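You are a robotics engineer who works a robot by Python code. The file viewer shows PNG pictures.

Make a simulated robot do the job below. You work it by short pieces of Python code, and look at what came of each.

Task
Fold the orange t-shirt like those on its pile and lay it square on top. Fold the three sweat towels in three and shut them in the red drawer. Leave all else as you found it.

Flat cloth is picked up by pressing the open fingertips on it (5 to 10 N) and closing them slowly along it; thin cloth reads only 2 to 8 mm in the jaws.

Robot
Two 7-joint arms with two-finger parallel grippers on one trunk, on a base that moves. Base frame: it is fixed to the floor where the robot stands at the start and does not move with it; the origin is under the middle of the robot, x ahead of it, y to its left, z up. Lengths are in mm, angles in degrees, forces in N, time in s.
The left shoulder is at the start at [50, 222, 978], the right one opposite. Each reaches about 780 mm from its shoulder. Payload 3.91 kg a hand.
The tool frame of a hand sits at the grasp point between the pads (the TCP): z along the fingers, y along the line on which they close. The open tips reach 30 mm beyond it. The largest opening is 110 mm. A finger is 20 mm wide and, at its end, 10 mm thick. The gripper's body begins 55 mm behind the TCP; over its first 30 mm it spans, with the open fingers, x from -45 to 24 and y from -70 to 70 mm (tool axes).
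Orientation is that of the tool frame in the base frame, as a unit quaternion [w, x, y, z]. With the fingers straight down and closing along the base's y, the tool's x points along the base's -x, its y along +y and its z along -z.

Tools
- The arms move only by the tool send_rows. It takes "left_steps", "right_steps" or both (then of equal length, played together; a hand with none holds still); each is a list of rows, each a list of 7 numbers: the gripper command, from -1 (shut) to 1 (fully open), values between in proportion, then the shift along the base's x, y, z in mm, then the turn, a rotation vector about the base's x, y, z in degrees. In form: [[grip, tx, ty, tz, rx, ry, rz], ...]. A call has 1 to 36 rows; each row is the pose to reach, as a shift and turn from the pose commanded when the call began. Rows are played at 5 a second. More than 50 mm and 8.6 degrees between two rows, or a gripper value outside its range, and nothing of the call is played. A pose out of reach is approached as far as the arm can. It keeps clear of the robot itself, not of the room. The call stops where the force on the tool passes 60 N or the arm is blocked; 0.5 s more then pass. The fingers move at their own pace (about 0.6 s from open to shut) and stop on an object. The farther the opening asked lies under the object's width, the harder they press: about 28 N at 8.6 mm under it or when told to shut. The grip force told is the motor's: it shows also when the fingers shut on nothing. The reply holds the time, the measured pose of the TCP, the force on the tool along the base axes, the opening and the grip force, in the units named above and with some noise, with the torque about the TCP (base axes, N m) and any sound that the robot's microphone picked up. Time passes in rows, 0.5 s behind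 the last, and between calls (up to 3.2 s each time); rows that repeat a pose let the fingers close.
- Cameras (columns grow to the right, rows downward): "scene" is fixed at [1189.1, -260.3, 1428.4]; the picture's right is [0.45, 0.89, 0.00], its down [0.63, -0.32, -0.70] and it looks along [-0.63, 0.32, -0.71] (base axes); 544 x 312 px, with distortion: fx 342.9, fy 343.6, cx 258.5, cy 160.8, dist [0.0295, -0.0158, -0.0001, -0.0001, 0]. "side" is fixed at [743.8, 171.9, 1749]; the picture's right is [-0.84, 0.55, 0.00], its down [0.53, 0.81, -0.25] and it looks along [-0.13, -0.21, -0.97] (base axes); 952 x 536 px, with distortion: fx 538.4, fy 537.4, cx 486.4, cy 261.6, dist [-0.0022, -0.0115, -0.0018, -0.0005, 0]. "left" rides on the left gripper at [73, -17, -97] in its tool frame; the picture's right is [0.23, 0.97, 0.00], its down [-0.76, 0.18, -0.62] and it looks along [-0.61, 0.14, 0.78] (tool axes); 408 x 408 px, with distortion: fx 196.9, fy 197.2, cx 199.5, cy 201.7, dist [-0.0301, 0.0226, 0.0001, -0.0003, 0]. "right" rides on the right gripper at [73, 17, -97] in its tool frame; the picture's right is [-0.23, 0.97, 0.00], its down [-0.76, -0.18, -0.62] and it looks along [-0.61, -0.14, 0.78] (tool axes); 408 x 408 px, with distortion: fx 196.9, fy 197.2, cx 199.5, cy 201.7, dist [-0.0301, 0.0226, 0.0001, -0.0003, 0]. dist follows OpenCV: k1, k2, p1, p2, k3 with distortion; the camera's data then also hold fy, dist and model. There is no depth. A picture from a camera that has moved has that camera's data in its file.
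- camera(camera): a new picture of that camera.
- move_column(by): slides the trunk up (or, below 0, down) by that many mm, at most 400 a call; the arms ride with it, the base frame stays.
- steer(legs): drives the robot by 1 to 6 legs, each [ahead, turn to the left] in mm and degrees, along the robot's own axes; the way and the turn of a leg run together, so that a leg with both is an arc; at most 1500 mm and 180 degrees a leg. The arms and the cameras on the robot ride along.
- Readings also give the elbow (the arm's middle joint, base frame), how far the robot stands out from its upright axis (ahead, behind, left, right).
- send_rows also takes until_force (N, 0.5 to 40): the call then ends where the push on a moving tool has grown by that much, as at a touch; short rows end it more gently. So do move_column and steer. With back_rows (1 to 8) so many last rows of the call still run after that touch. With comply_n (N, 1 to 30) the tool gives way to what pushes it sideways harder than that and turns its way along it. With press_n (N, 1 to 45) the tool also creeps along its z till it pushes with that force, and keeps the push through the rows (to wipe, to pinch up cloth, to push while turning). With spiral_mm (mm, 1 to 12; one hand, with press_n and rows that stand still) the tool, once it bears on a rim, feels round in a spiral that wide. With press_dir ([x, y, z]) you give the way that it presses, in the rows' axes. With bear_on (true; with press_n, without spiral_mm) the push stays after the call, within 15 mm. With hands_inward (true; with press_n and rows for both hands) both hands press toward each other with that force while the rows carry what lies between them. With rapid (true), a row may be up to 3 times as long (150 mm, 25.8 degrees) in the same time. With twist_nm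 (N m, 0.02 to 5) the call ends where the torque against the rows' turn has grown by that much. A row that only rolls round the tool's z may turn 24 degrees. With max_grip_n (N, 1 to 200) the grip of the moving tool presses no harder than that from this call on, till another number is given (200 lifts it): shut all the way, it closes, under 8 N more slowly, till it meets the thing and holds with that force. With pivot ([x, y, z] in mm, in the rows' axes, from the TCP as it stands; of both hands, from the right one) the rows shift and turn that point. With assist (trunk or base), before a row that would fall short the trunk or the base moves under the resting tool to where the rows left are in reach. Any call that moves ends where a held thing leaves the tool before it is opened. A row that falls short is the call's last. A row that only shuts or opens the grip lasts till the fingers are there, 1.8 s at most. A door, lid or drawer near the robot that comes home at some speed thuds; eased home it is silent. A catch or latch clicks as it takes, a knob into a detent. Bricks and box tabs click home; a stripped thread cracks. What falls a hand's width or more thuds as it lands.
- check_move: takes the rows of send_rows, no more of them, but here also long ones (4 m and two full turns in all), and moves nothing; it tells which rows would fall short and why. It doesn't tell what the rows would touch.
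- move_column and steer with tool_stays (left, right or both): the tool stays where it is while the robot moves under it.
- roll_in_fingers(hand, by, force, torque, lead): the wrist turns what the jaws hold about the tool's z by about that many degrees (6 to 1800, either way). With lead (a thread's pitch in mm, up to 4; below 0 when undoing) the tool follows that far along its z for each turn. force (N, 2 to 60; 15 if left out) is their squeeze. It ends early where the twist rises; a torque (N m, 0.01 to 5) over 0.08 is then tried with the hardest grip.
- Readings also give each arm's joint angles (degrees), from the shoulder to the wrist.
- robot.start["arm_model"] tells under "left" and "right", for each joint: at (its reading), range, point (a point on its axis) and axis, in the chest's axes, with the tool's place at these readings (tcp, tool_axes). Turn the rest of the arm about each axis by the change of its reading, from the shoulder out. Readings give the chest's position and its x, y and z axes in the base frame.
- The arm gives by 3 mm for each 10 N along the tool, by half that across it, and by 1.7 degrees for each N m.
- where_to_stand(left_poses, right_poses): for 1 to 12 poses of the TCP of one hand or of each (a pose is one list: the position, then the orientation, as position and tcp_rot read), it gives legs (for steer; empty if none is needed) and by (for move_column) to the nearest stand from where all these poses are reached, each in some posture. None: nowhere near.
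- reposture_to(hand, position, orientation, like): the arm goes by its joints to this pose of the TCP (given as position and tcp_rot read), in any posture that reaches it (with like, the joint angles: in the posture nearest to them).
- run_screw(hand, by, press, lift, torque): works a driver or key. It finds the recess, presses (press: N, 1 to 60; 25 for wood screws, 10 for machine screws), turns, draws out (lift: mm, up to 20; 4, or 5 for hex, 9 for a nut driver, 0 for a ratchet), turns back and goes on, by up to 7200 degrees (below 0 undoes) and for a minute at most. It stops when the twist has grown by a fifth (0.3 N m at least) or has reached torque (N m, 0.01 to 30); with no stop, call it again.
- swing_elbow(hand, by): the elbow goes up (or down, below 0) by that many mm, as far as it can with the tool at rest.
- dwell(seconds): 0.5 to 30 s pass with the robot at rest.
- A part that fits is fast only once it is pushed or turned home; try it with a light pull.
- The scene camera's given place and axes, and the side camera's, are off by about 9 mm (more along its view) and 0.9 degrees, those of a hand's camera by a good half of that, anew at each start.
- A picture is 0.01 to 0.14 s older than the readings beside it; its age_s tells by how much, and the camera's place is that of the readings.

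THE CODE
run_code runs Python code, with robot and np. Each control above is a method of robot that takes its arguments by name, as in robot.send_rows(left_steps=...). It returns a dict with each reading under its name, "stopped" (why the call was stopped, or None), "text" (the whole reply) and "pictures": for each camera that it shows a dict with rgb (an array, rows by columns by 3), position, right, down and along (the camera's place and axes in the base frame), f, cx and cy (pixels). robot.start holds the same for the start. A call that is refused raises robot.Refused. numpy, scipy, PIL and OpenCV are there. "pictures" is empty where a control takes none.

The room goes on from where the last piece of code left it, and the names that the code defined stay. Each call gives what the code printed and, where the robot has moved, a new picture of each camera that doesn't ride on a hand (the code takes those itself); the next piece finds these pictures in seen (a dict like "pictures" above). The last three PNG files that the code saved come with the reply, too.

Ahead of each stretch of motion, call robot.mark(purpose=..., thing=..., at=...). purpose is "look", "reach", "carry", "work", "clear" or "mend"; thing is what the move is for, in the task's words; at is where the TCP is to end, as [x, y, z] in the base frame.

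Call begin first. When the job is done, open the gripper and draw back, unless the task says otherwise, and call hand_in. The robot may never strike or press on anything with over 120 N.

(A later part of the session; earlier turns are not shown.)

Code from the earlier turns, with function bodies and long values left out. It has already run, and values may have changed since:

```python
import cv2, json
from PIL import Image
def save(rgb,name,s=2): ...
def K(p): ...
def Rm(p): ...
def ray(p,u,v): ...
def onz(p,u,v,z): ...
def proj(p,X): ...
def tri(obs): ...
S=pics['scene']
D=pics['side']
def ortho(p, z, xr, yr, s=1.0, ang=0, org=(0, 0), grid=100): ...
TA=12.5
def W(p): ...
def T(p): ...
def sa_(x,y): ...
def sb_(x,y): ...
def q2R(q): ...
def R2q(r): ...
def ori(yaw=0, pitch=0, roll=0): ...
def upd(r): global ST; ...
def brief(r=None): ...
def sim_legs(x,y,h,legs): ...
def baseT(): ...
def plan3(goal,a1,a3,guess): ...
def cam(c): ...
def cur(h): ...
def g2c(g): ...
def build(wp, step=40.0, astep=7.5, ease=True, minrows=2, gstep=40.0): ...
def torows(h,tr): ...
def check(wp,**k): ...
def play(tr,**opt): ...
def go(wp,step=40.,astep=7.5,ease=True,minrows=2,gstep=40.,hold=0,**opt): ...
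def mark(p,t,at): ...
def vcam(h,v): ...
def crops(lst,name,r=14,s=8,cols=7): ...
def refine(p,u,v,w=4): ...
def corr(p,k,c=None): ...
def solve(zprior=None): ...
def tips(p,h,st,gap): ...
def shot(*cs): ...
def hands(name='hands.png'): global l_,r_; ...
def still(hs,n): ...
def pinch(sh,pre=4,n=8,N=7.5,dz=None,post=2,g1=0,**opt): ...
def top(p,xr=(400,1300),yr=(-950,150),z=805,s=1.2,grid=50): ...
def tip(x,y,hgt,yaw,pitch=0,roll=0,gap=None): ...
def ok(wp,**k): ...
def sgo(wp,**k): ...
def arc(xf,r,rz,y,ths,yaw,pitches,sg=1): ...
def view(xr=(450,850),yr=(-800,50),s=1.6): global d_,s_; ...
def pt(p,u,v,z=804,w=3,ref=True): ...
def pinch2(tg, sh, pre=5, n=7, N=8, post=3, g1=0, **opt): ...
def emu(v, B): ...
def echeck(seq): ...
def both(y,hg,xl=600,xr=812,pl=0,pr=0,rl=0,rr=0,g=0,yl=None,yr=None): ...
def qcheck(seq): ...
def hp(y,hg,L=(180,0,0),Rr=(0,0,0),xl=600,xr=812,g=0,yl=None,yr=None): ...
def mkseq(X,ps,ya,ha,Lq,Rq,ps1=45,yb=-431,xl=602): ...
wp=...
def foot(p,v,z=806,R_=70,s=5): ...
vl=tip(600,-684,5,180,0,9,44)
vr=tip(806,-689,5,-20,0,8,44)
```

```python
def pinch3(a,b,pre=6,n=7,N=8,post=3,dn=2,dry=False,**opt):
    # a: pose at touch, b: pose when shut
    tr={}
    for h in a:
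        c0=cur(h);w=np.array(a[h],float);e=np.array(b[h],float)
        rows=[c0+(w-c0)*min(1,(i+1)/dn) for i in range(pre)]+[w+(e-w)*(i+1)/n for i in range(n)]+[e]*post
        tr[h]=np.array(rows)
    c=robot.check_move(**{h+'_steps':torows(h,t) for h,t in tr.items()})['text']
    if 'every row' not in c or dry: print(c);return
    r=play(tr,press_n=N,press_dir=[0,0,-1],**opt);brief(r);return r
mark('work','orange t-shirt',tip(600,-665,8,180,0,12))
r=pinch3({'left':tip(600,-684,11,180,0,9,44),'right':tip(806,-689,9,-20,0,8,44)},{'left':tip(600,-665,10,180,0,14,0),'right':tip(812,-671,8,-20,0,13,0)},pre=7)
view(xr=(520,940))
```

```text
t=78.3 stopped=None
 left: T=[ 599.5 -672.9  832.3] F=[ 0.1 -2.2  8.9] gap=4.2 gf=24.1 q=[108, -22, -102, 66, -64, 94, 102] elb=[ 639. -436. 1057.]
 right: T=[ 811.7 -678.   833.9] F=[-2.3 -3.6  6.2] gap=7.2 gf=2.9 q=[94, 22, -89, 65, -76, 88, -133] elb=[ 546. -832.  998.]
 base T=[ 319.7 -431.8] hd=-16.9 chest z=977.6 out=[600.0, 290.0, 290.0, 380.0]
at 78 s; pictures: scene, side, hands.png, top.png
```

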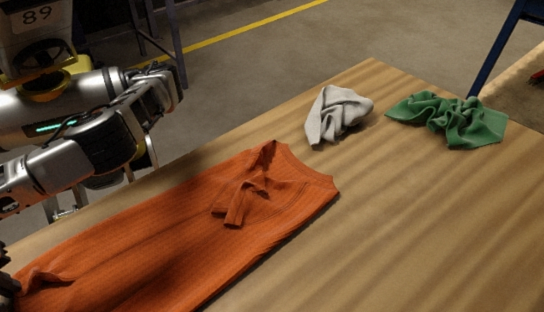

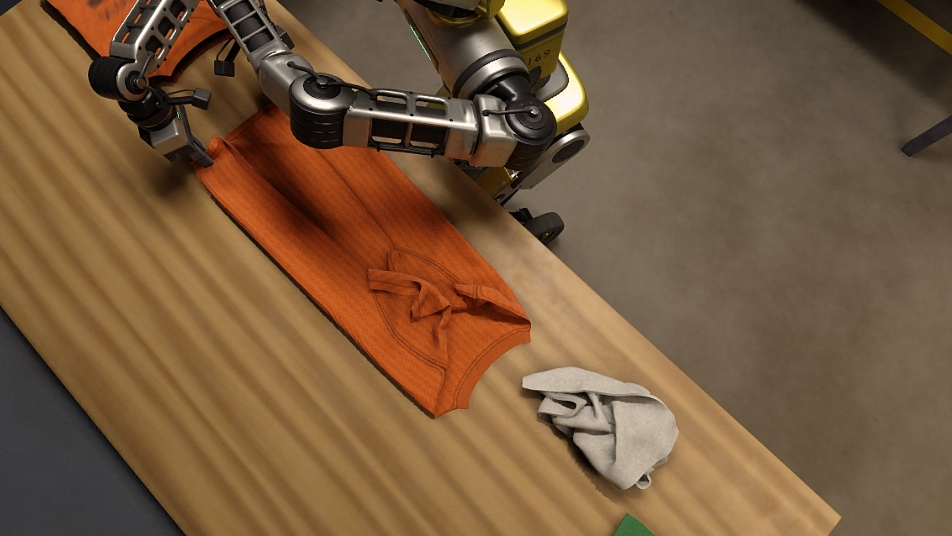

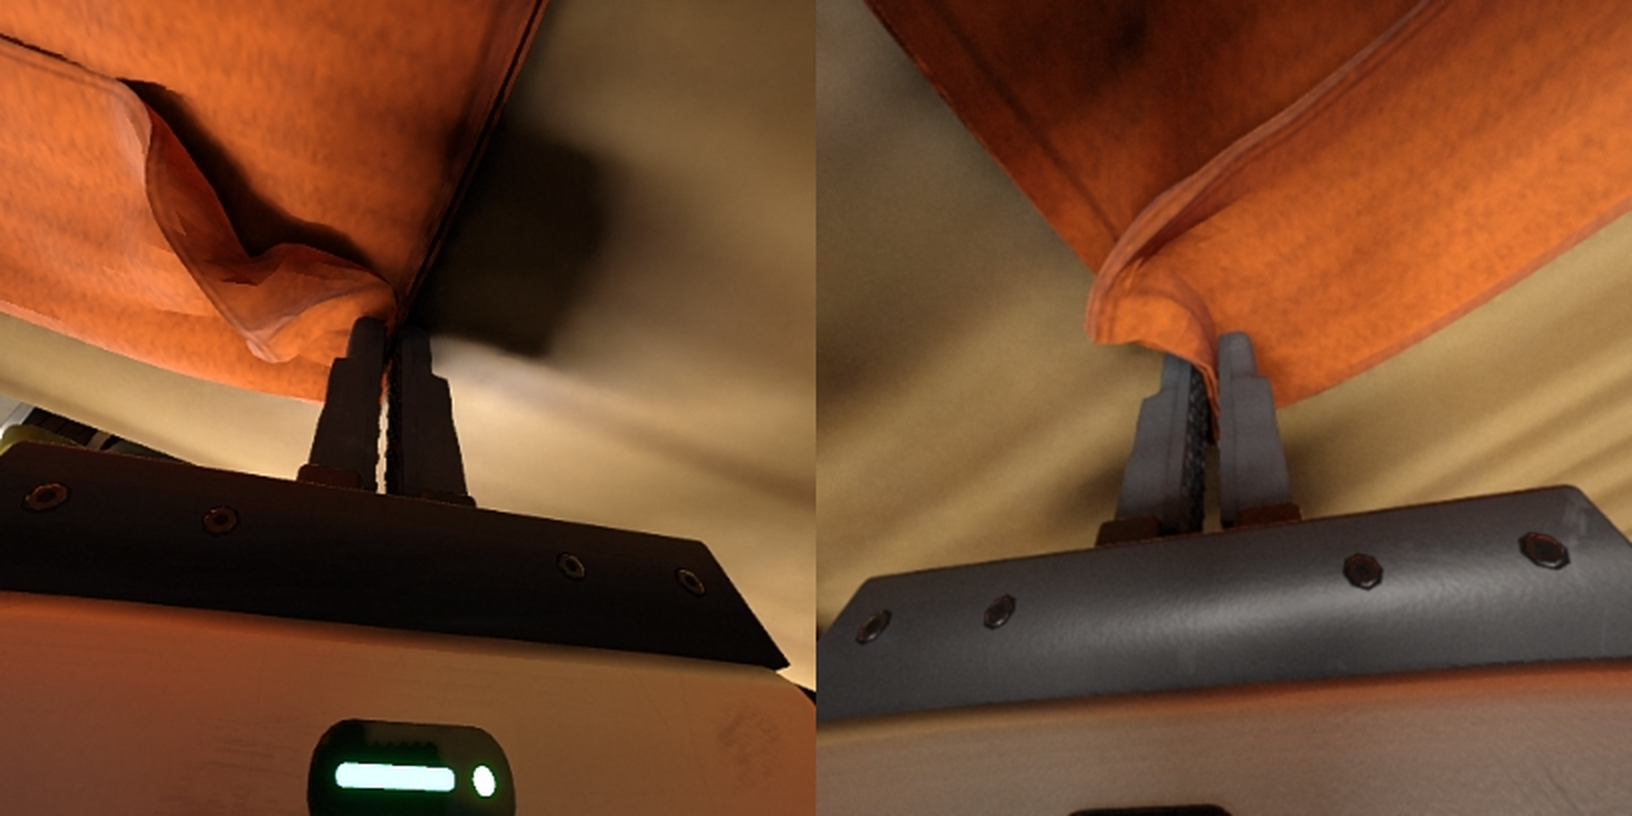

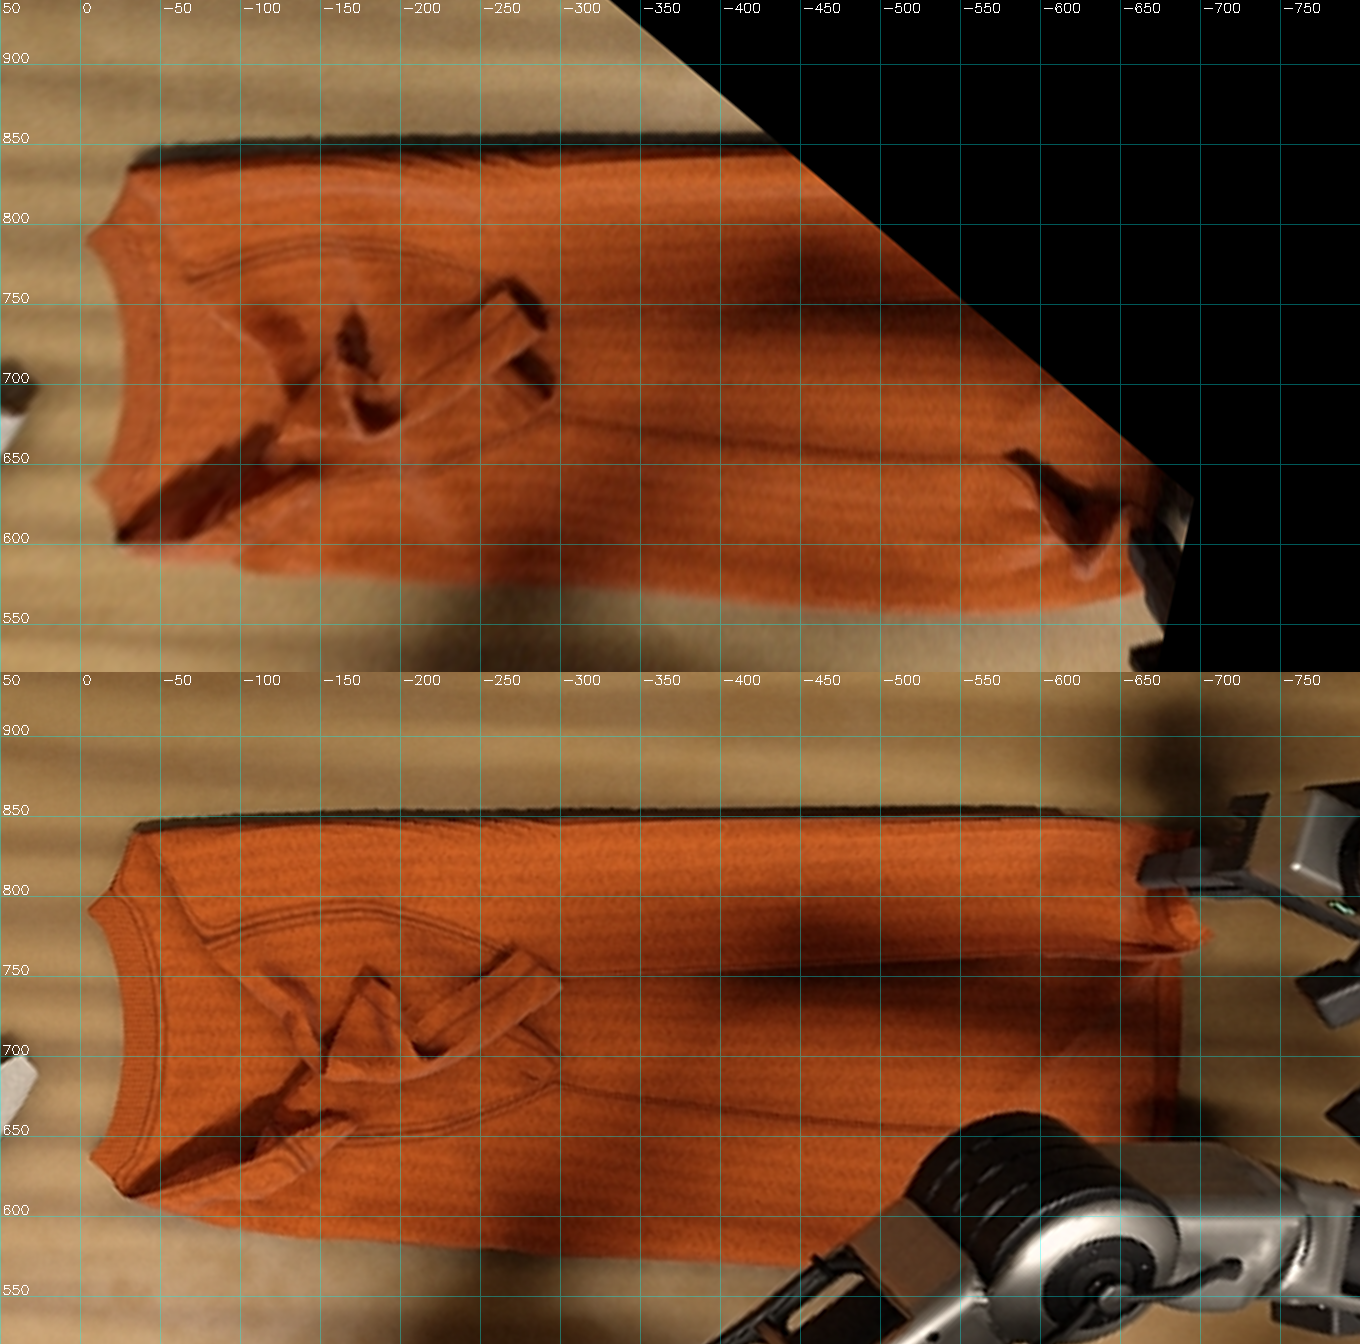

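```python
wp={'left':[tip(600,-662,22,180,0,12,0),tip(600,-600,100,180,0,-3)],'right':[tip(812,-668,22,-20,0,13,0),tip(812,-602,100,-19,4,17)]}
mark('work','orange t-shirt',wp['left'][-1])
r=sgo(wp,step=24)
view(xr=(520,940))
```

```text
7 rows: every row is in reach
t=80.3 stopped=None
 left: T=[ 600.4 -598.   928.8] F=[ 1.1 -1.5 -0.1] gap=4.1 gf=24.0 q=[118, 4, -90, 98, -63, 86, 110] elb=[ 685. -313. 1117.]
 right: T=[ 810.2 -609.8  925.8] F=[ 0.1 -3.  -0.6] gap=3.4 gf=27.2 q=[101, 16, -83, 66, -72, 91, -125] elb=[ 556. -805. 1037.]
 base T=[ 319.7 -431.8] hd=-16.9 chest z=977.5 out=[570.0, 290.0, 290.0, 350.0]
at 81 s; pictures: scene, side, hands.png, top.png
```

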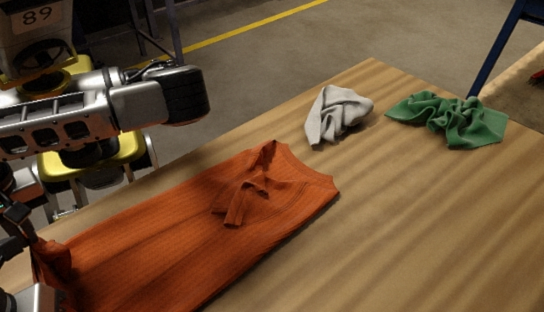

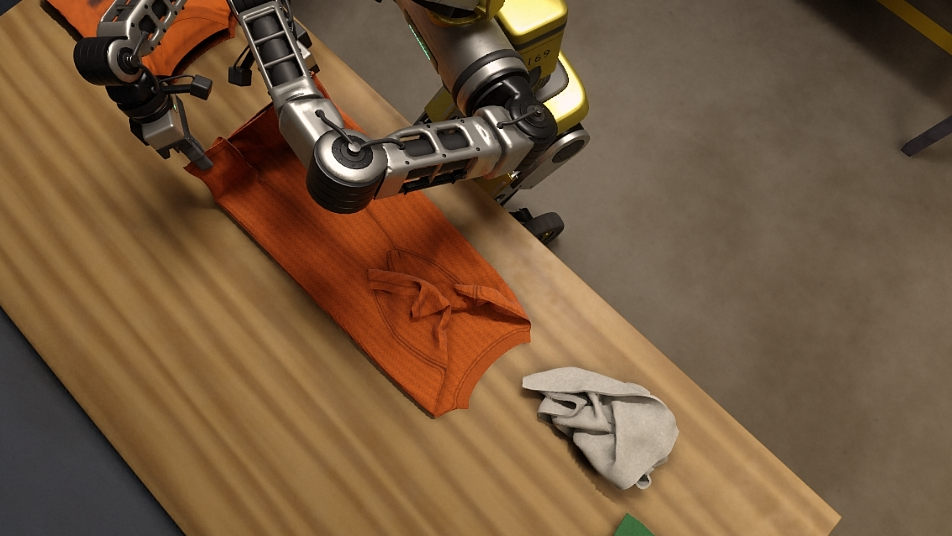

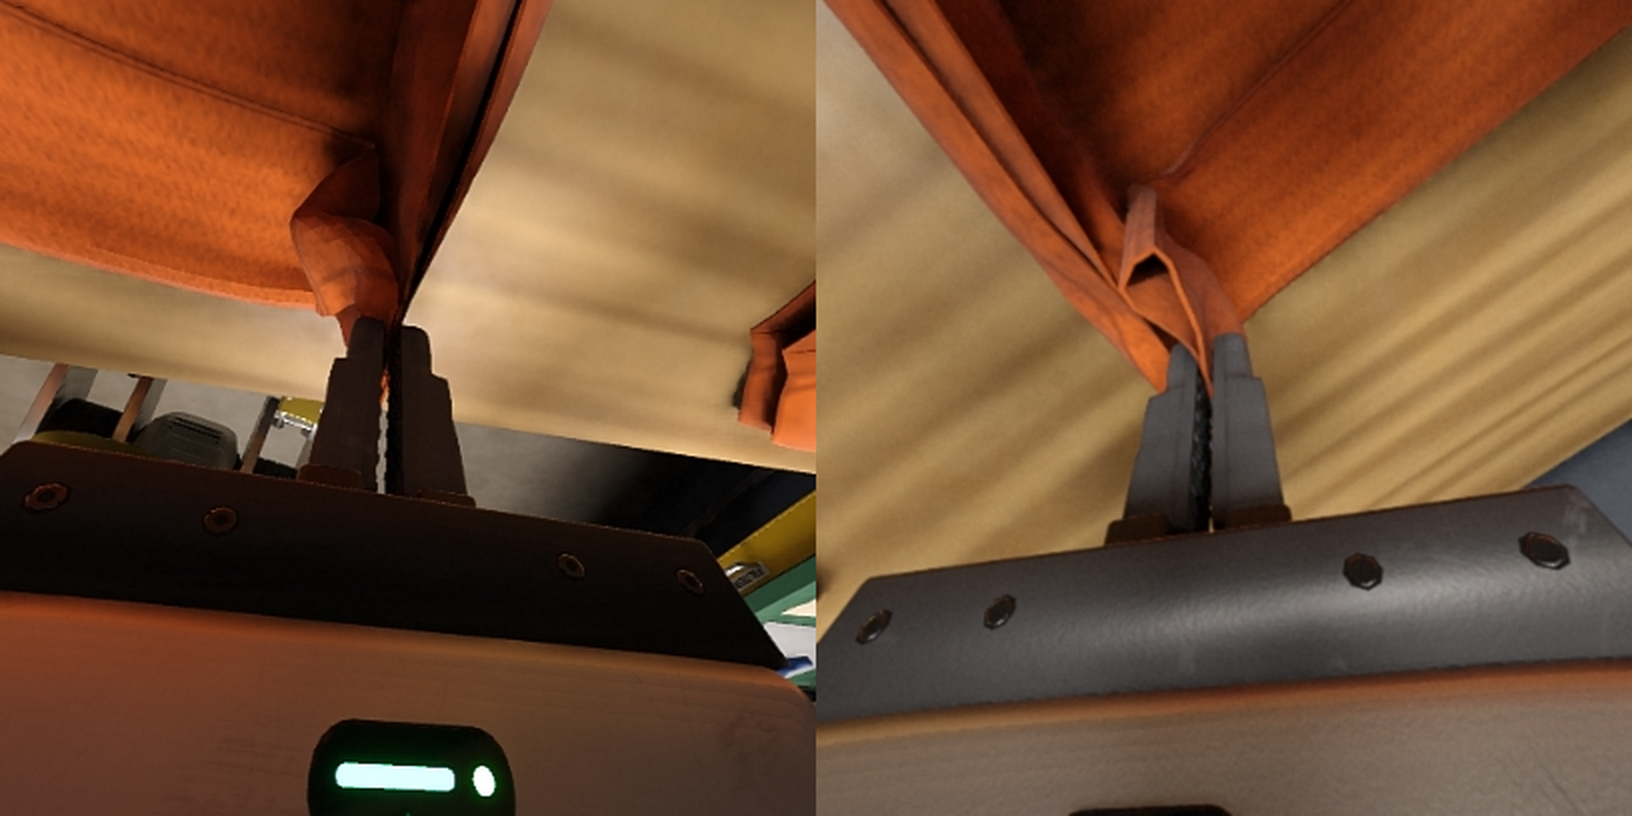

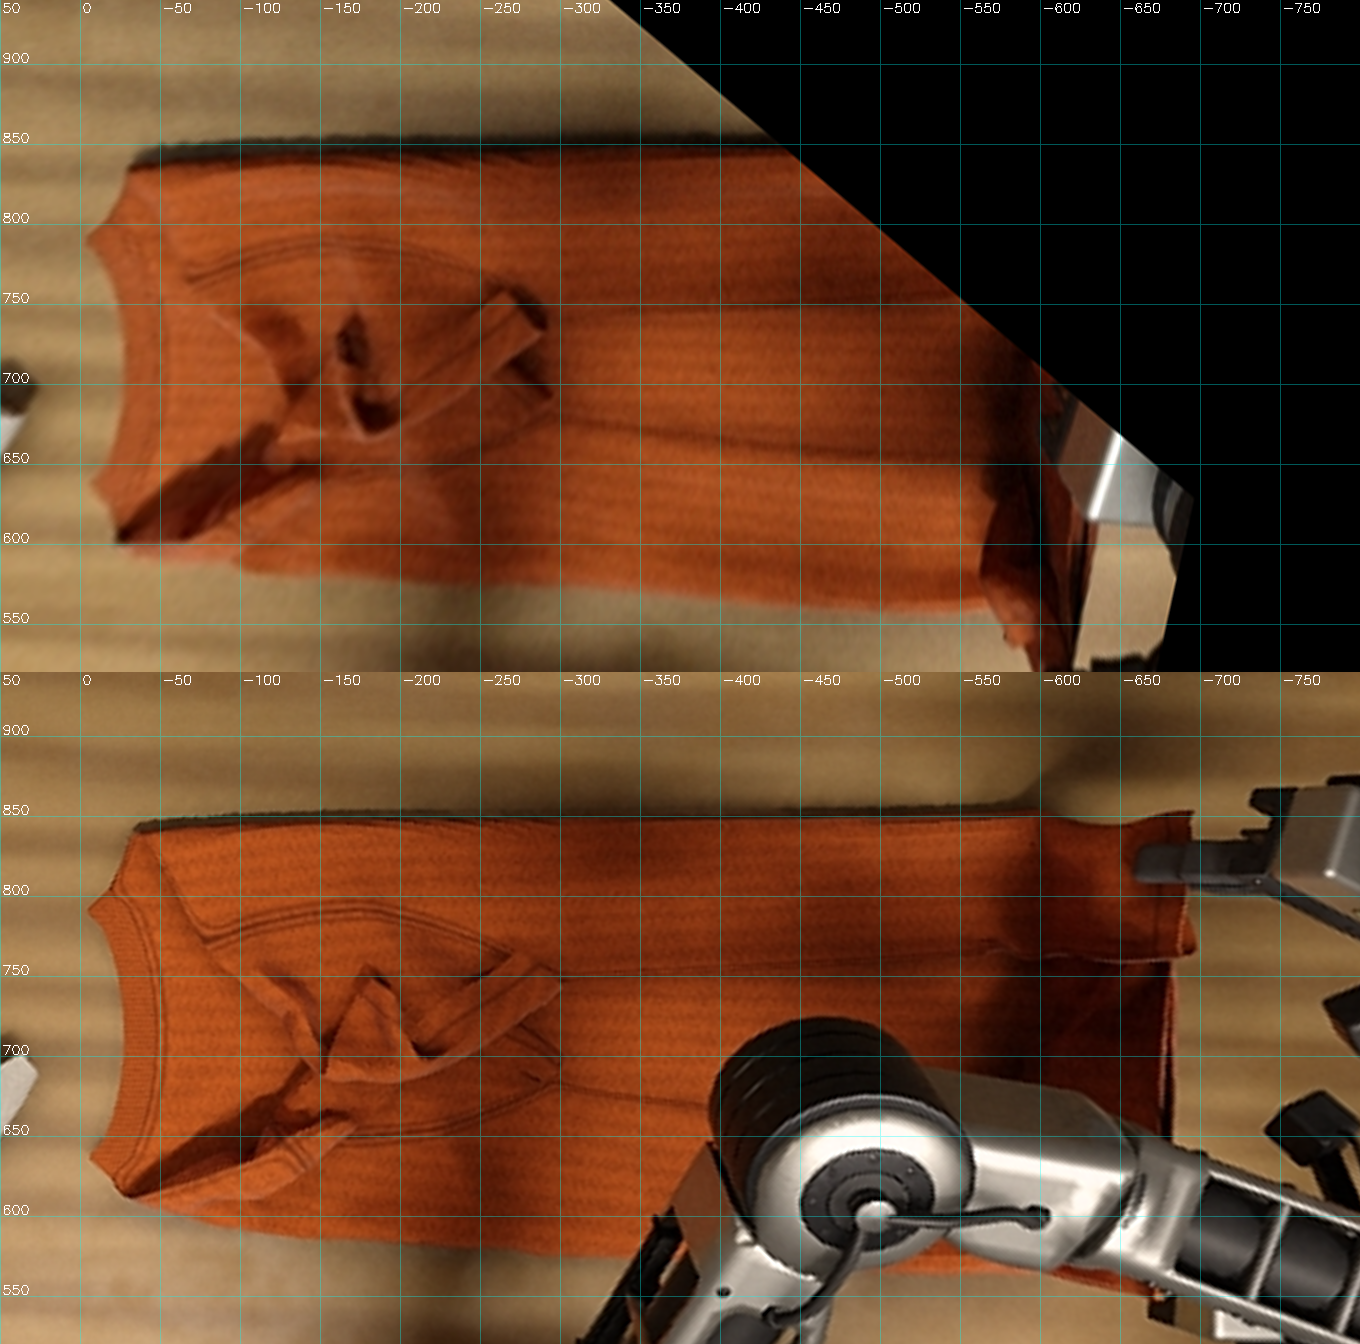

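```python
wp={'left':[tip(600,-520,178,180,-1,-14),tip(600,-430,250,180,-3,-22),tip(600,-338,262,180,-3,-25)],
    'right':[tip(812,-522,178,-18,8,24),tip(812,-432,250,-16,12,32),tip(812,-340,262,-15,15,37)]}
mark('work','orange t-shirt',wp['left'][-1])
r=sgo(wp,step=30)
if r and not r['stopped']:
    b=baseT();pz={h:wp[h][-1] for h in wp}
    print(qcheck([((b[0],b[1],a),pz) for a in (-5,10,25,38,50)]))
view(xr=(520,940))
```

```text
13 rows: every row is in reach
t=83.8 stopped=None
 left: T=[ 601.1 -325.2 1090.2] F=[ 0.4 -1.4 -2.2] gap=4.1 gf=23.9 q=[124, 62, -61, 118, -38, 103, 96] elb=[ 625.  -29. 1073.]
 right: T=[ 803.9 -357.8 1087.3] F=[-0.5 -0.8 -0.2] gap=3.4 gf=27.1 q=[115, -13, -71, 47, -69, 77, -109] elb=[ 571. -652. 1106.]
 base T=[ 319.7 -431.8] hd=-16.9 chest z=977.5 out=[480.0, 290.0, 550.0, 290.0]
every row is in reach
at 85 s; pictures: scene, side, hands.png, top.png
```

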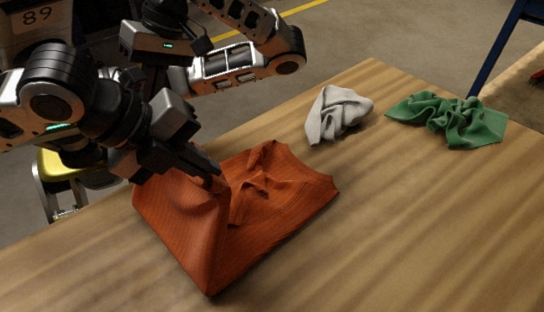

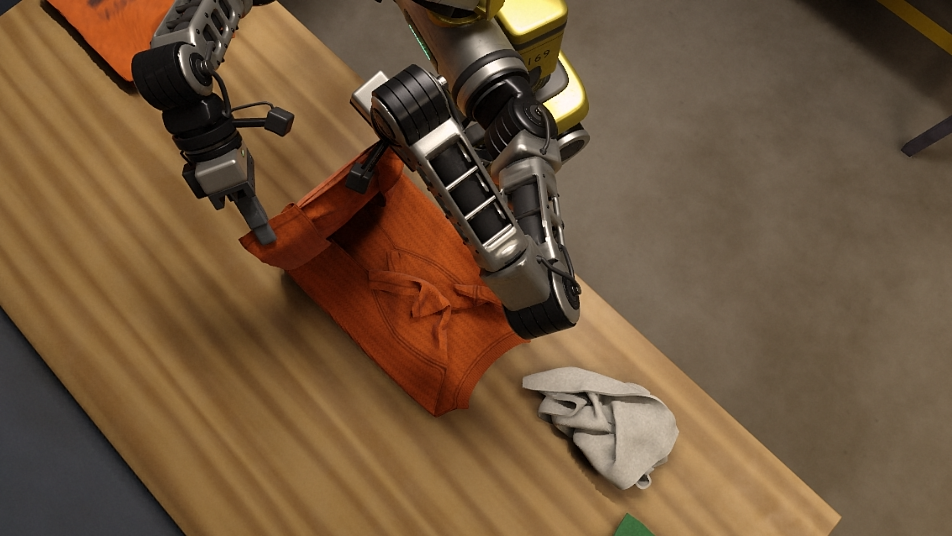

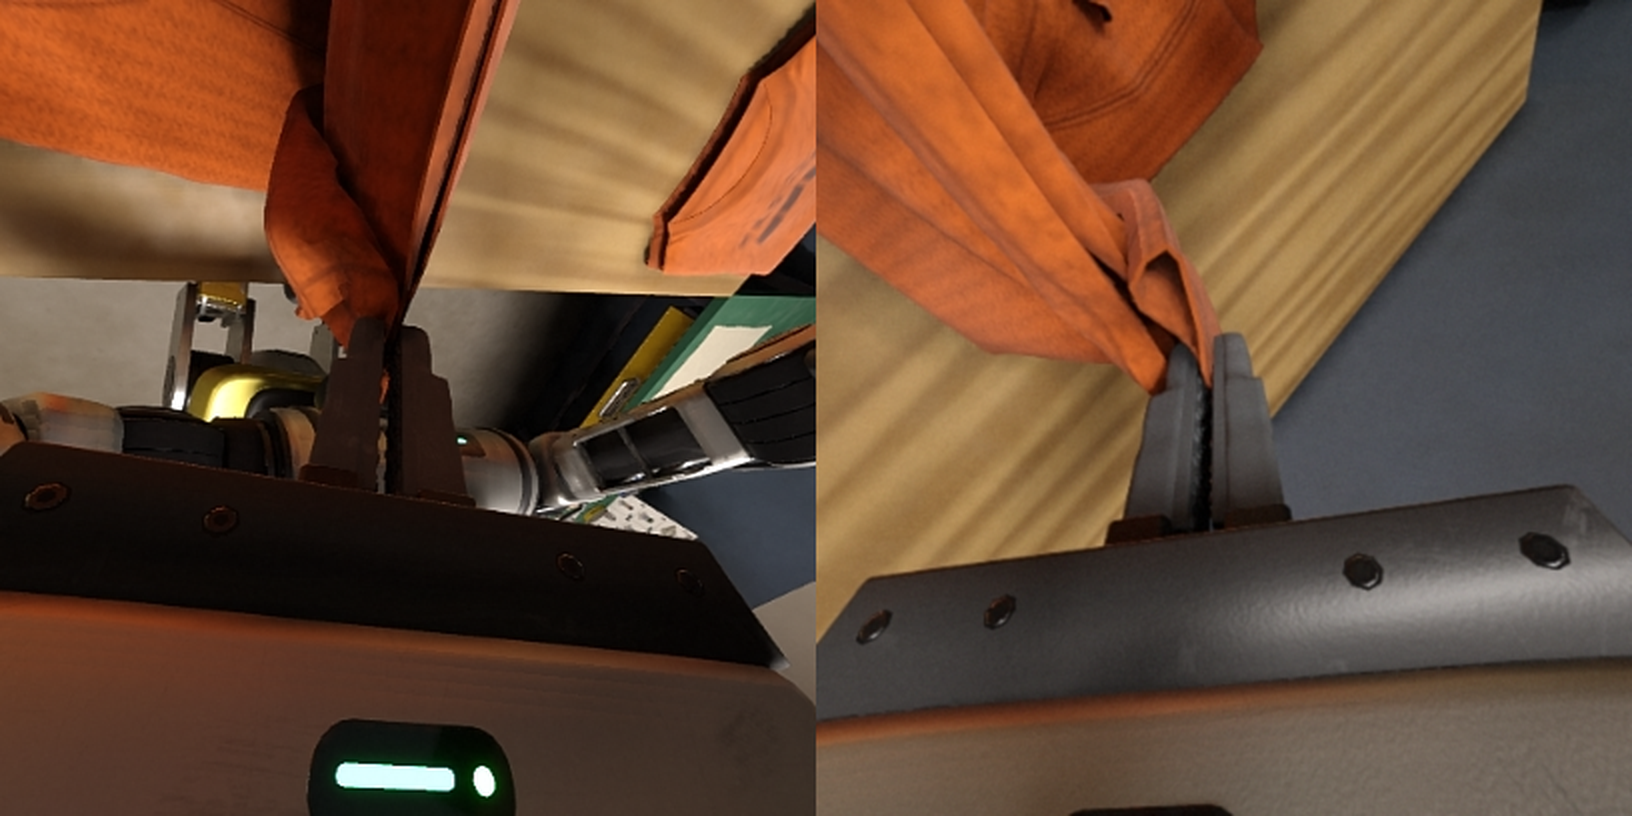

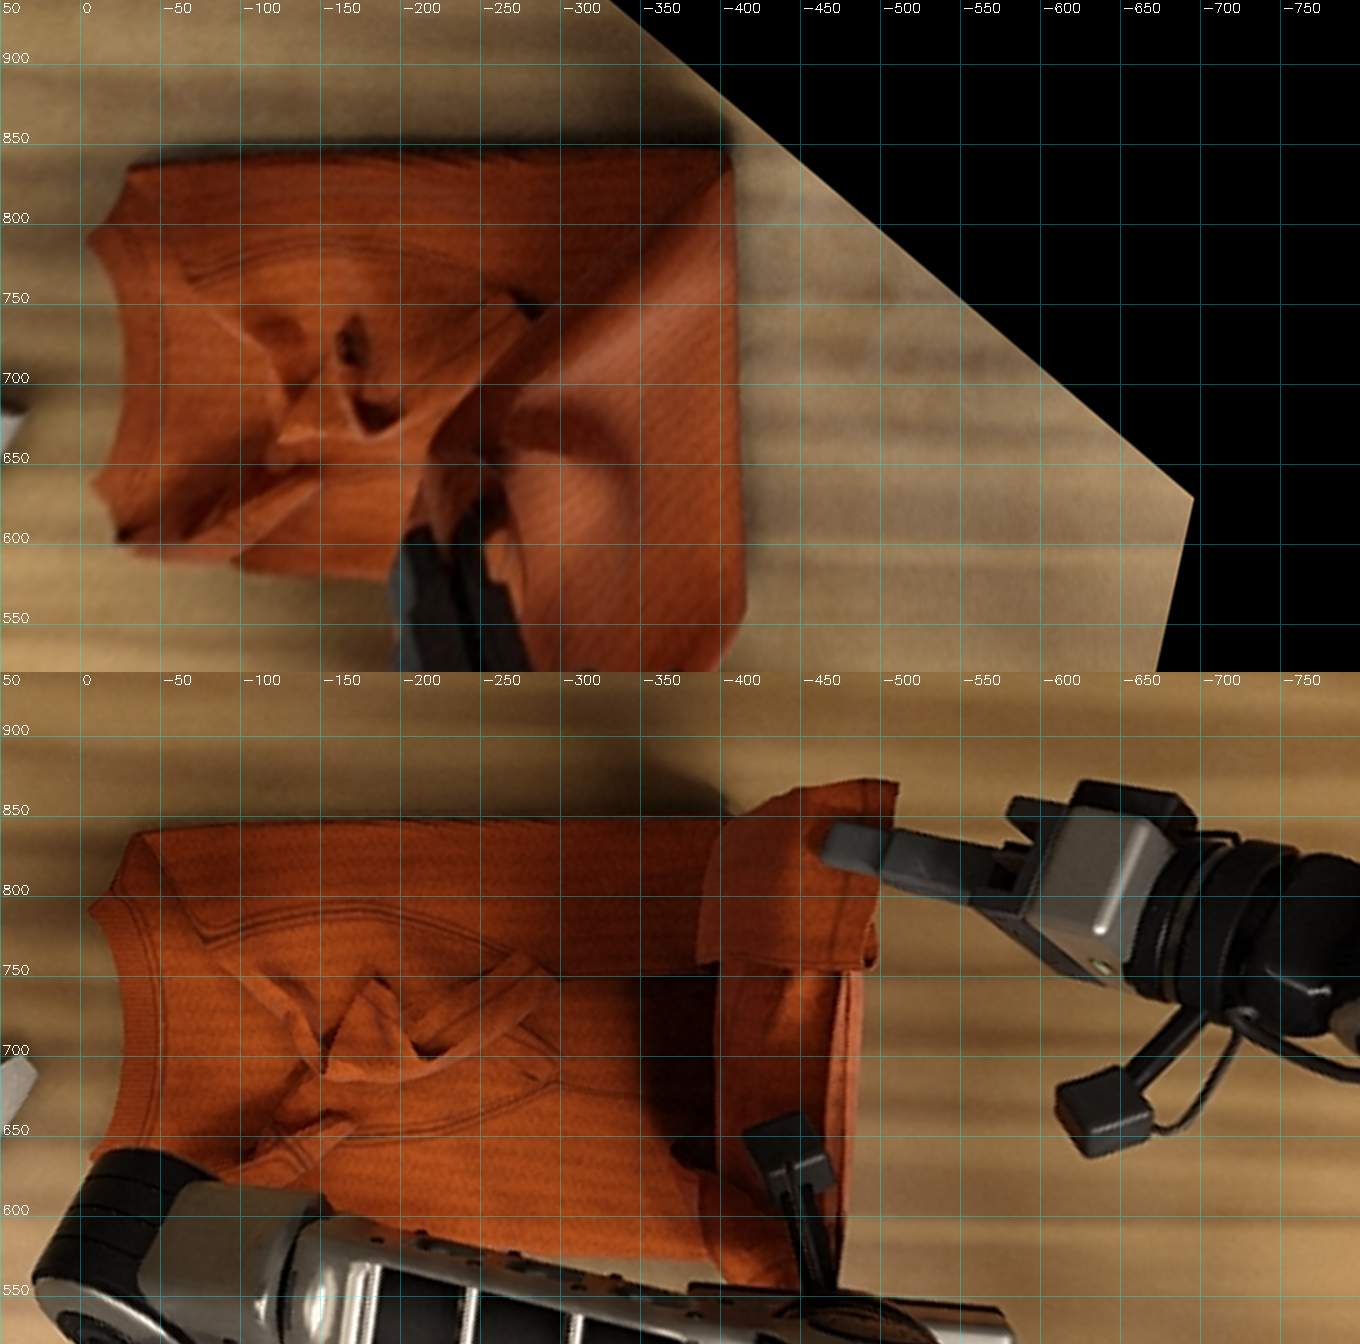

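```python
mark('work','orange t-shirt',cur('left'))
r=upd(robot.steer(legs=[[0,66]],tool_stays='both'));brief()
wp={'left':[tip(600,-230,195,180,8,-22),tip(602,-130,100,180,15,-20),tip(604,-72,30,180,18,-18)],
    'right':[tip(812,-232,195,-10,18,20),tip(812,-132,100,-4,22,2),tip(812,-74,30,0,24,-10)]}
check(wp,step=28)
```

```text
t=96.0 stopped=stopped in leg 1: the robot was blocked (the scanner: something stands in the base's way); the commanded pose is now the measured one
 left: T=[ 601.8 -325.6 1091. ] F=[ 0.5 -0.   0.5] gap=4.1 gf=24.2 q=[116, 8, -66, 82, -47, 99, 58] elb=[ 446.  -58. 1118.]
 right: T=[ 804.1 -358.5 1087.3] F=[-1.6 -0.  -1.7] gap=3.4 gf=27.5 q=[121, 57, -77, 104, -76, 85, -73] elb=[ 741. -709. 1073.]
 base T=[ 318.  -431.6] hd=33.4 chest z=978.1 out=[480.0, 290.0, 310.0, 530.0]
15 rows: right hand would fall short: row 14, 15 (row 14: joint 2 at its end (1 is at the shoulder); short by 9.0 mm and 1.0 degrees; no clear posture reaches the last pose from here; it does with the base 100.0 mm ahead and 0.0 to the left; it does with the tool turned by [26.0, 8.0, 12.0] degrees about the base axes; with assist the robot looks for a place from which the rows are in reach)
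at 96 s; pictures: scene, side
```

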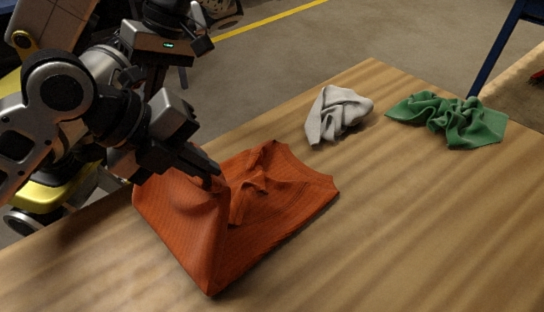

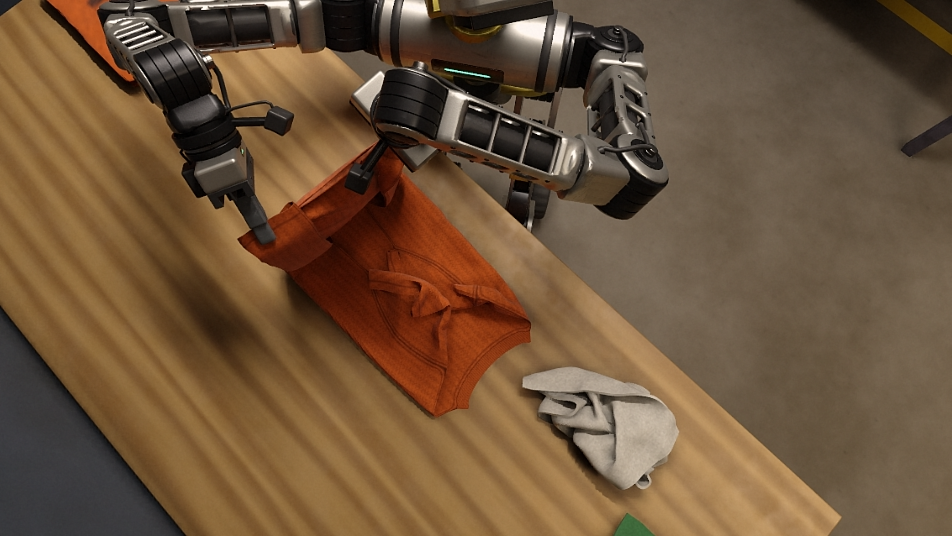

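```python
print(r['text'][-700:])
Sc=corr(S,'S');Dc=corr(D,'D')
def sa_(x,y): return (Sc,90+x/5-.4,y/5-.4)
def sb_(x,y): return (Dc,560+x/3-.33,y/3-.33)
for a,b in [((172,362),(468,178)),((247,598),(310,325)),((258,553),(335,315)),((310,692),(222,420)),((200,370),(450,230)),((560,275),(775,500)),((250,385),(480,255))]:
    print(tri([sa_(*a),sb_(*b)]))
l_,r_,s_,d_=shot('left','right','scene','side')
save(np.hstack([l_['rgb'],r_['rgb']]),'hands.png',2)
Image.fromarray(s_['rgb'][120:300,0:200]).resize((1200,1080),Image.LANCZOS).save('a.png')
```

```text
118.0]
right_position: [862.6, -176.0, 1087.3]
right_tcp_rot: [0.048, 0.064, 0.938, 0.336]
right_force: [-1.6, -0.4, -1.7]
right_moment: [0.19, -0.26, 0.02]
right_finger_gap: 3.4
right_grip_force: 27.5
right_joint angles: [121.0, 57.2, -77.1, 104.2, -76.4, 85.1, -72.6]
right_elbow: [877.0, -532.0, 1073.0]
trunk travel left (down, up): [-220.0, 262.0]
robot x, y, heading: [403.9, -352.5, 45.9]
stands out: [480.0, 290.0, 310.0, 530.0]
chest position: [405.7, -354.2, 978.1]
chest axes: [[0.6961, 0.718, 0.0], [-0.718, 0.6961, 0.0], [0.0, 0.0, 1.0]]
stops so far: 1
stopped in leg 1: the robot was blocked (the scanner: something stands in the base's way); the commanded pose is now the measured one
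(array([ -72.8, -158.8,  726.5]), [7.7, 7.7])
(array([  -5.7, -168.9,  555.4]), [0.5, 0.5])
(array([  -0. , -152. ,  598.5]), [1.3, 1.3])
(array([  86.6, -150.4,  519.2]), [0.2, 0.2])
(array([ -36.6, -138.3,  730.4]), [14.7, 14.7])
(array([-96.4, 157.1, 713.7]), [2.8, 2.8])
(array([ -57.6, -110.6,  702.4]), [6.7, 6.7])
at 96 s; pictures: hands.png, a.png
```

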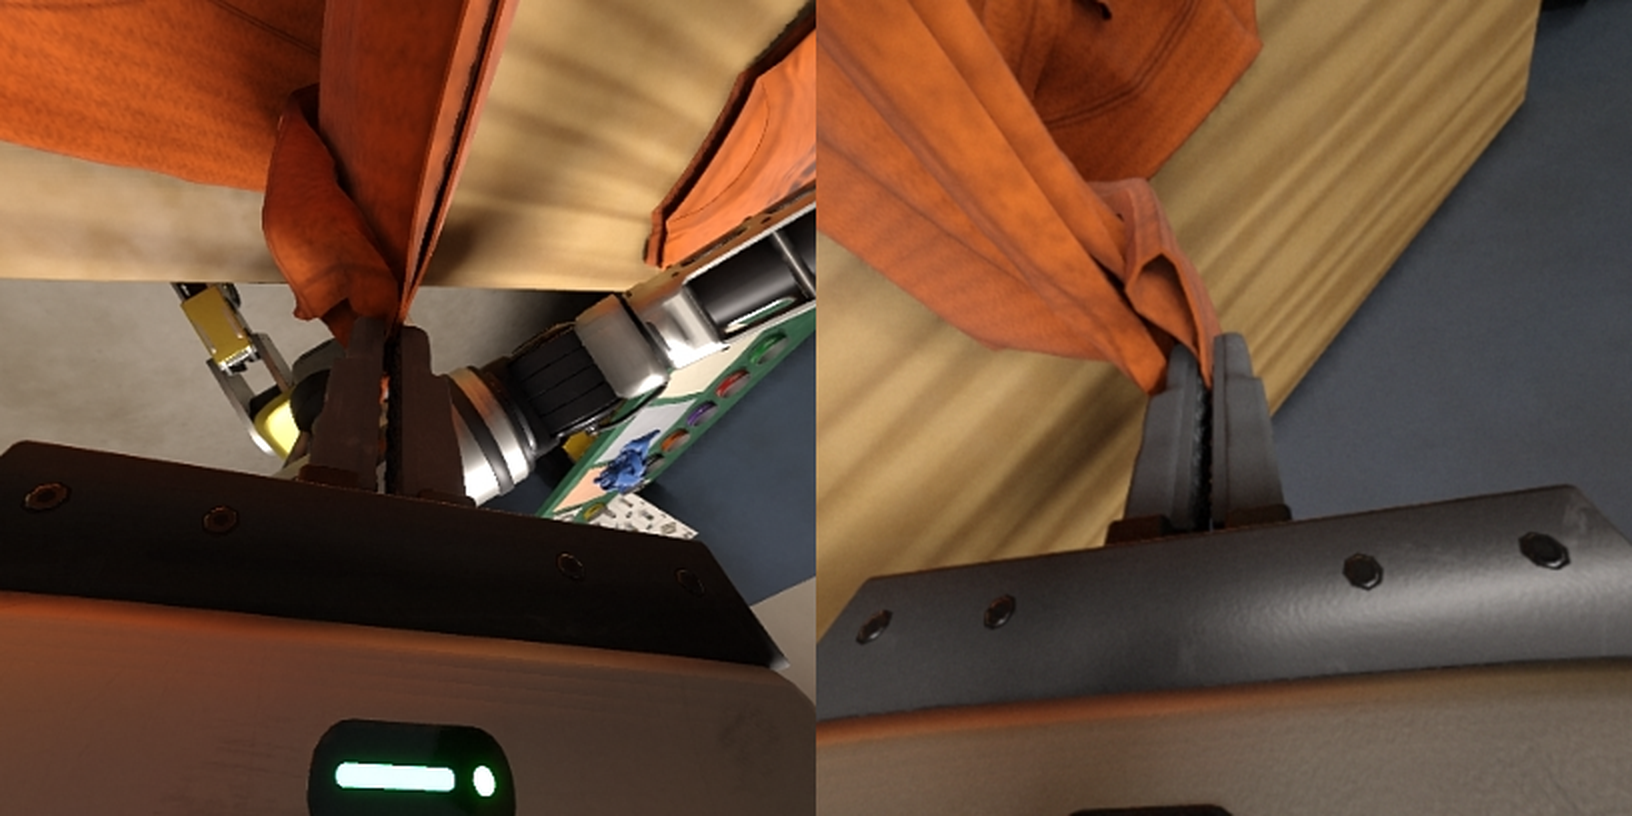

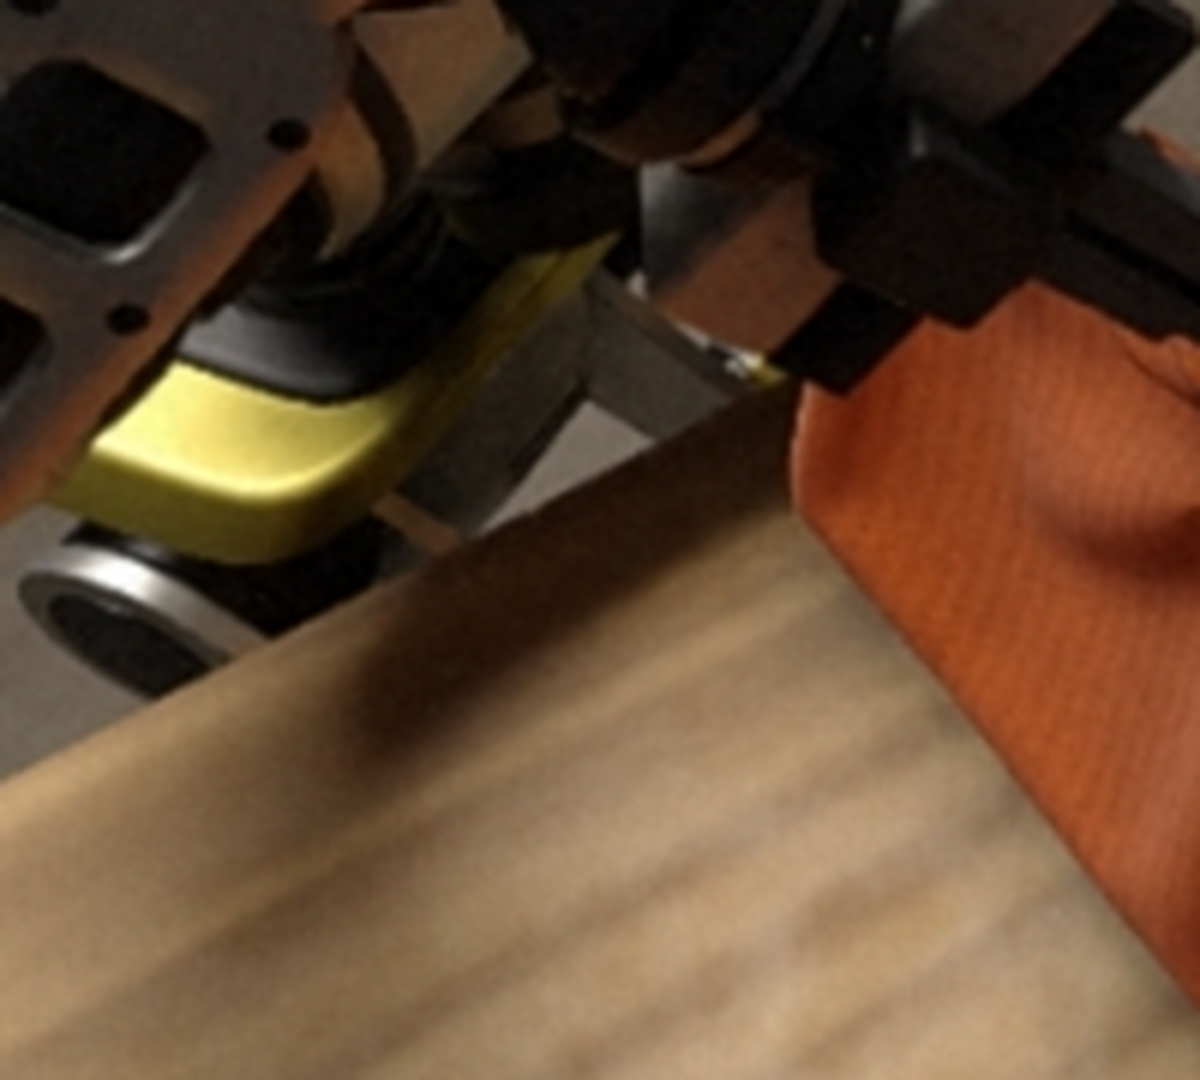

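```python
wp={'left':[tip(600,-240,205,180,7,-20),tip(602,-150,122,180,14,-14)],
    'right':[tip(812,-242,205,-10,18,22),tip(812,-152,122,-4,21,8)]}
b=baseT();legs=[[-28,4],[-8,28]]
Bs=[sim_legs(*b,legs[:1]),sim_legs(*b,[legs[0],[-4,14]]),sim_legs(*b,legs)];print(Bs)
pz={h:wp[h][-1] for h in wp}
print(qcheck([(None,{h:wp[h][0] for h in wp}),(None,pz)]+[(tuple(B),pz) for B in Bs]+[(tuple(Bs[-1]),hp(-72,25,(180,15,-18),(0,18,-18))),(tuple(Bs[-1]),hp(-35,2,(180,15,-10),(0,18,-10),xl=615))]))
print(qcheck([(None,{h:wp[h][0] for h in wp}),(None,pz)]+[(tuple(B),pz) for B in Bs]+[(tuple(Bs[-1]),hp(-72,25,(180,8,-18),(0,8,-18))),(tuple(Bs[-1]),hp(-35,2,(180,5,-10),(0,5,-10),xl=615))]))
Image.fromarray(l_['rgb'][190:270,270:360]).resize((900,800),Image.LANCZOS).save('a.png')
```

```text
[array([ 295.2, -447.8,   37.4]), array([ 292.4, -450.6,   51.4]), array([ 290.3, -454. ,   65.4])]
every row is in reach
every row is in reach
at 96 s; pictures: scene, side, a.png
```

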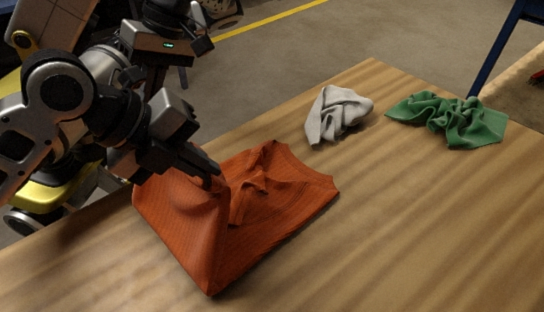

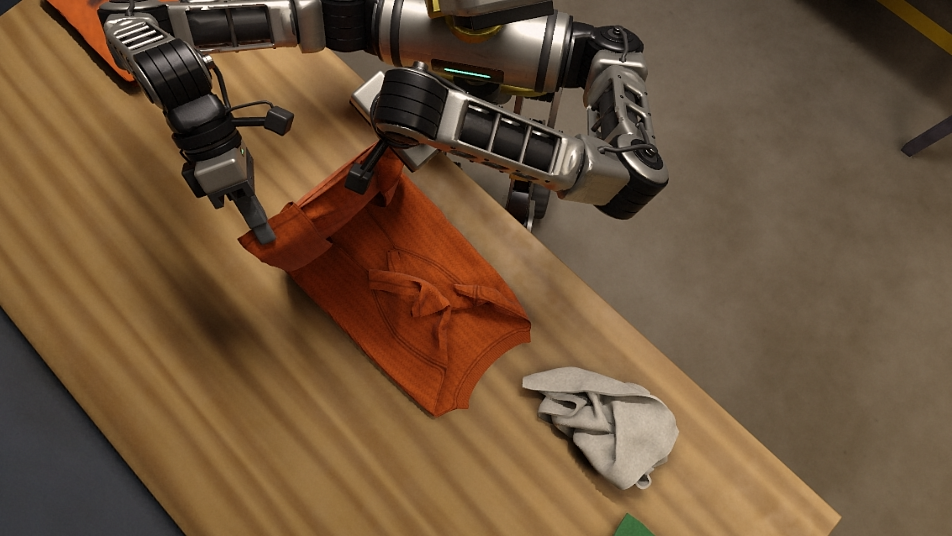

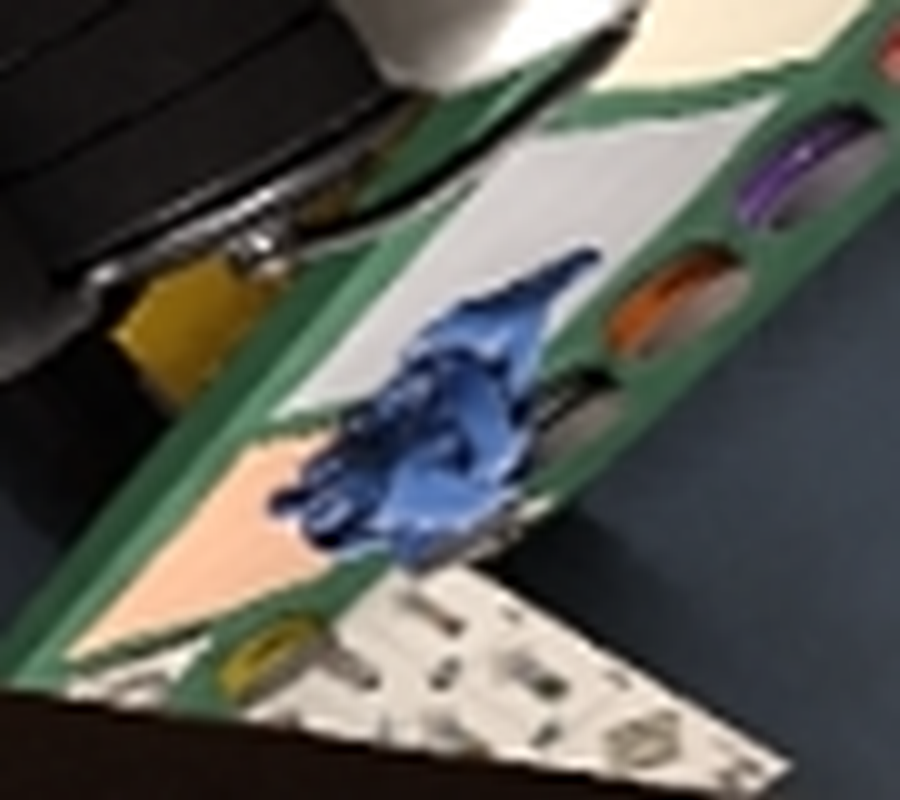

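```python
mark('work','orange t-shirt',wp['left'][-1])
r=sgo(wp,step=28)
r=upd(robot.steer(legs=legs,tool_stays='both'));brief()
if not r['stopped']:
    wp={'left':[tip(603,-105,72,180,11,-18),tip(604,-80,30,180,8,-22)],
        'right':[tip(812,-107,72,-2,14,-8),tip(812,-82,30,0,10,-20)]}
    mark('work','orange t-shirt',wp['left'][-1])
    r=sgo(wp,step=24)
view(xr=(520,900),yr=(-450,60),s=2)
```

```text
10 rows: every row is in reach
t=98.4 stopped=None
 left: T=[ 594.3 -142.9  951.8] F=[-0.2 -1.1 -1.2] gap=4.1 gf=24.4 q=[100, 42, -72, 111, -72, 91, 42] elb=[ 331.   60. 1025.]
 right: T=[ 801.1 -155.8  951.2] F=[ 0.3 -1.5 -0.2] gap=3.4 gf=26.9 q=[111, 10, -94, 70, -92, 90, -82] elb=[ 733. -468. 1084.]
 base T=[ 318.  -431.6] hd=33.4 chest z=978.2 out=[580.0, 290.0, 470.0, 320.0]
t=103.9 stopped=None
 left: T=[ 598.9 -145.9  952.4] F=[-0.8 -0.  -1.5] gap=4.1 gf=23.9 q=[101, -6, -74, 66, -74, 92, 12] elb=[ 280.  -77. 1042.]
 right: T=[ 805.7 -162.3  951.5] F=[-0.9  1.2 -1. ] gap=3.4 gf=27.3 q=[119, 56, -101, 97, -95, 99, -72] elb=[ 796. -461. 1063.]
 base T=[ 291.  -455.8] hd=64.7 chest z=978.3 out=[530.0, 290.0, 290.0, 520.0]
7 rows: every row is in reach
t=106.1 stopped=None
 left: T=[599.2 -68.6 859.3] F=[ 0.3  0.  -1.2] gap=4.1 gf=24.6 q=[92, -10, -78, 41, -74, 96, -9] elb=[301. -85. 992.]
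 right: T=[805.8 -71.4 859.4] F=[-0.4 -0.9  1.1] gap=3.5 gf=28.0 q=[101, 21, -106, 39, -88, 109, -102] elb=[ 712. -289. 1027.]
 base T=[ 291.  -455.8] hd=64.7 chest z=978.3 out=[660.0, 290.0, 290.0, 370.0]
at 107 s; pictures: scene, side, hands.png, top.png
```

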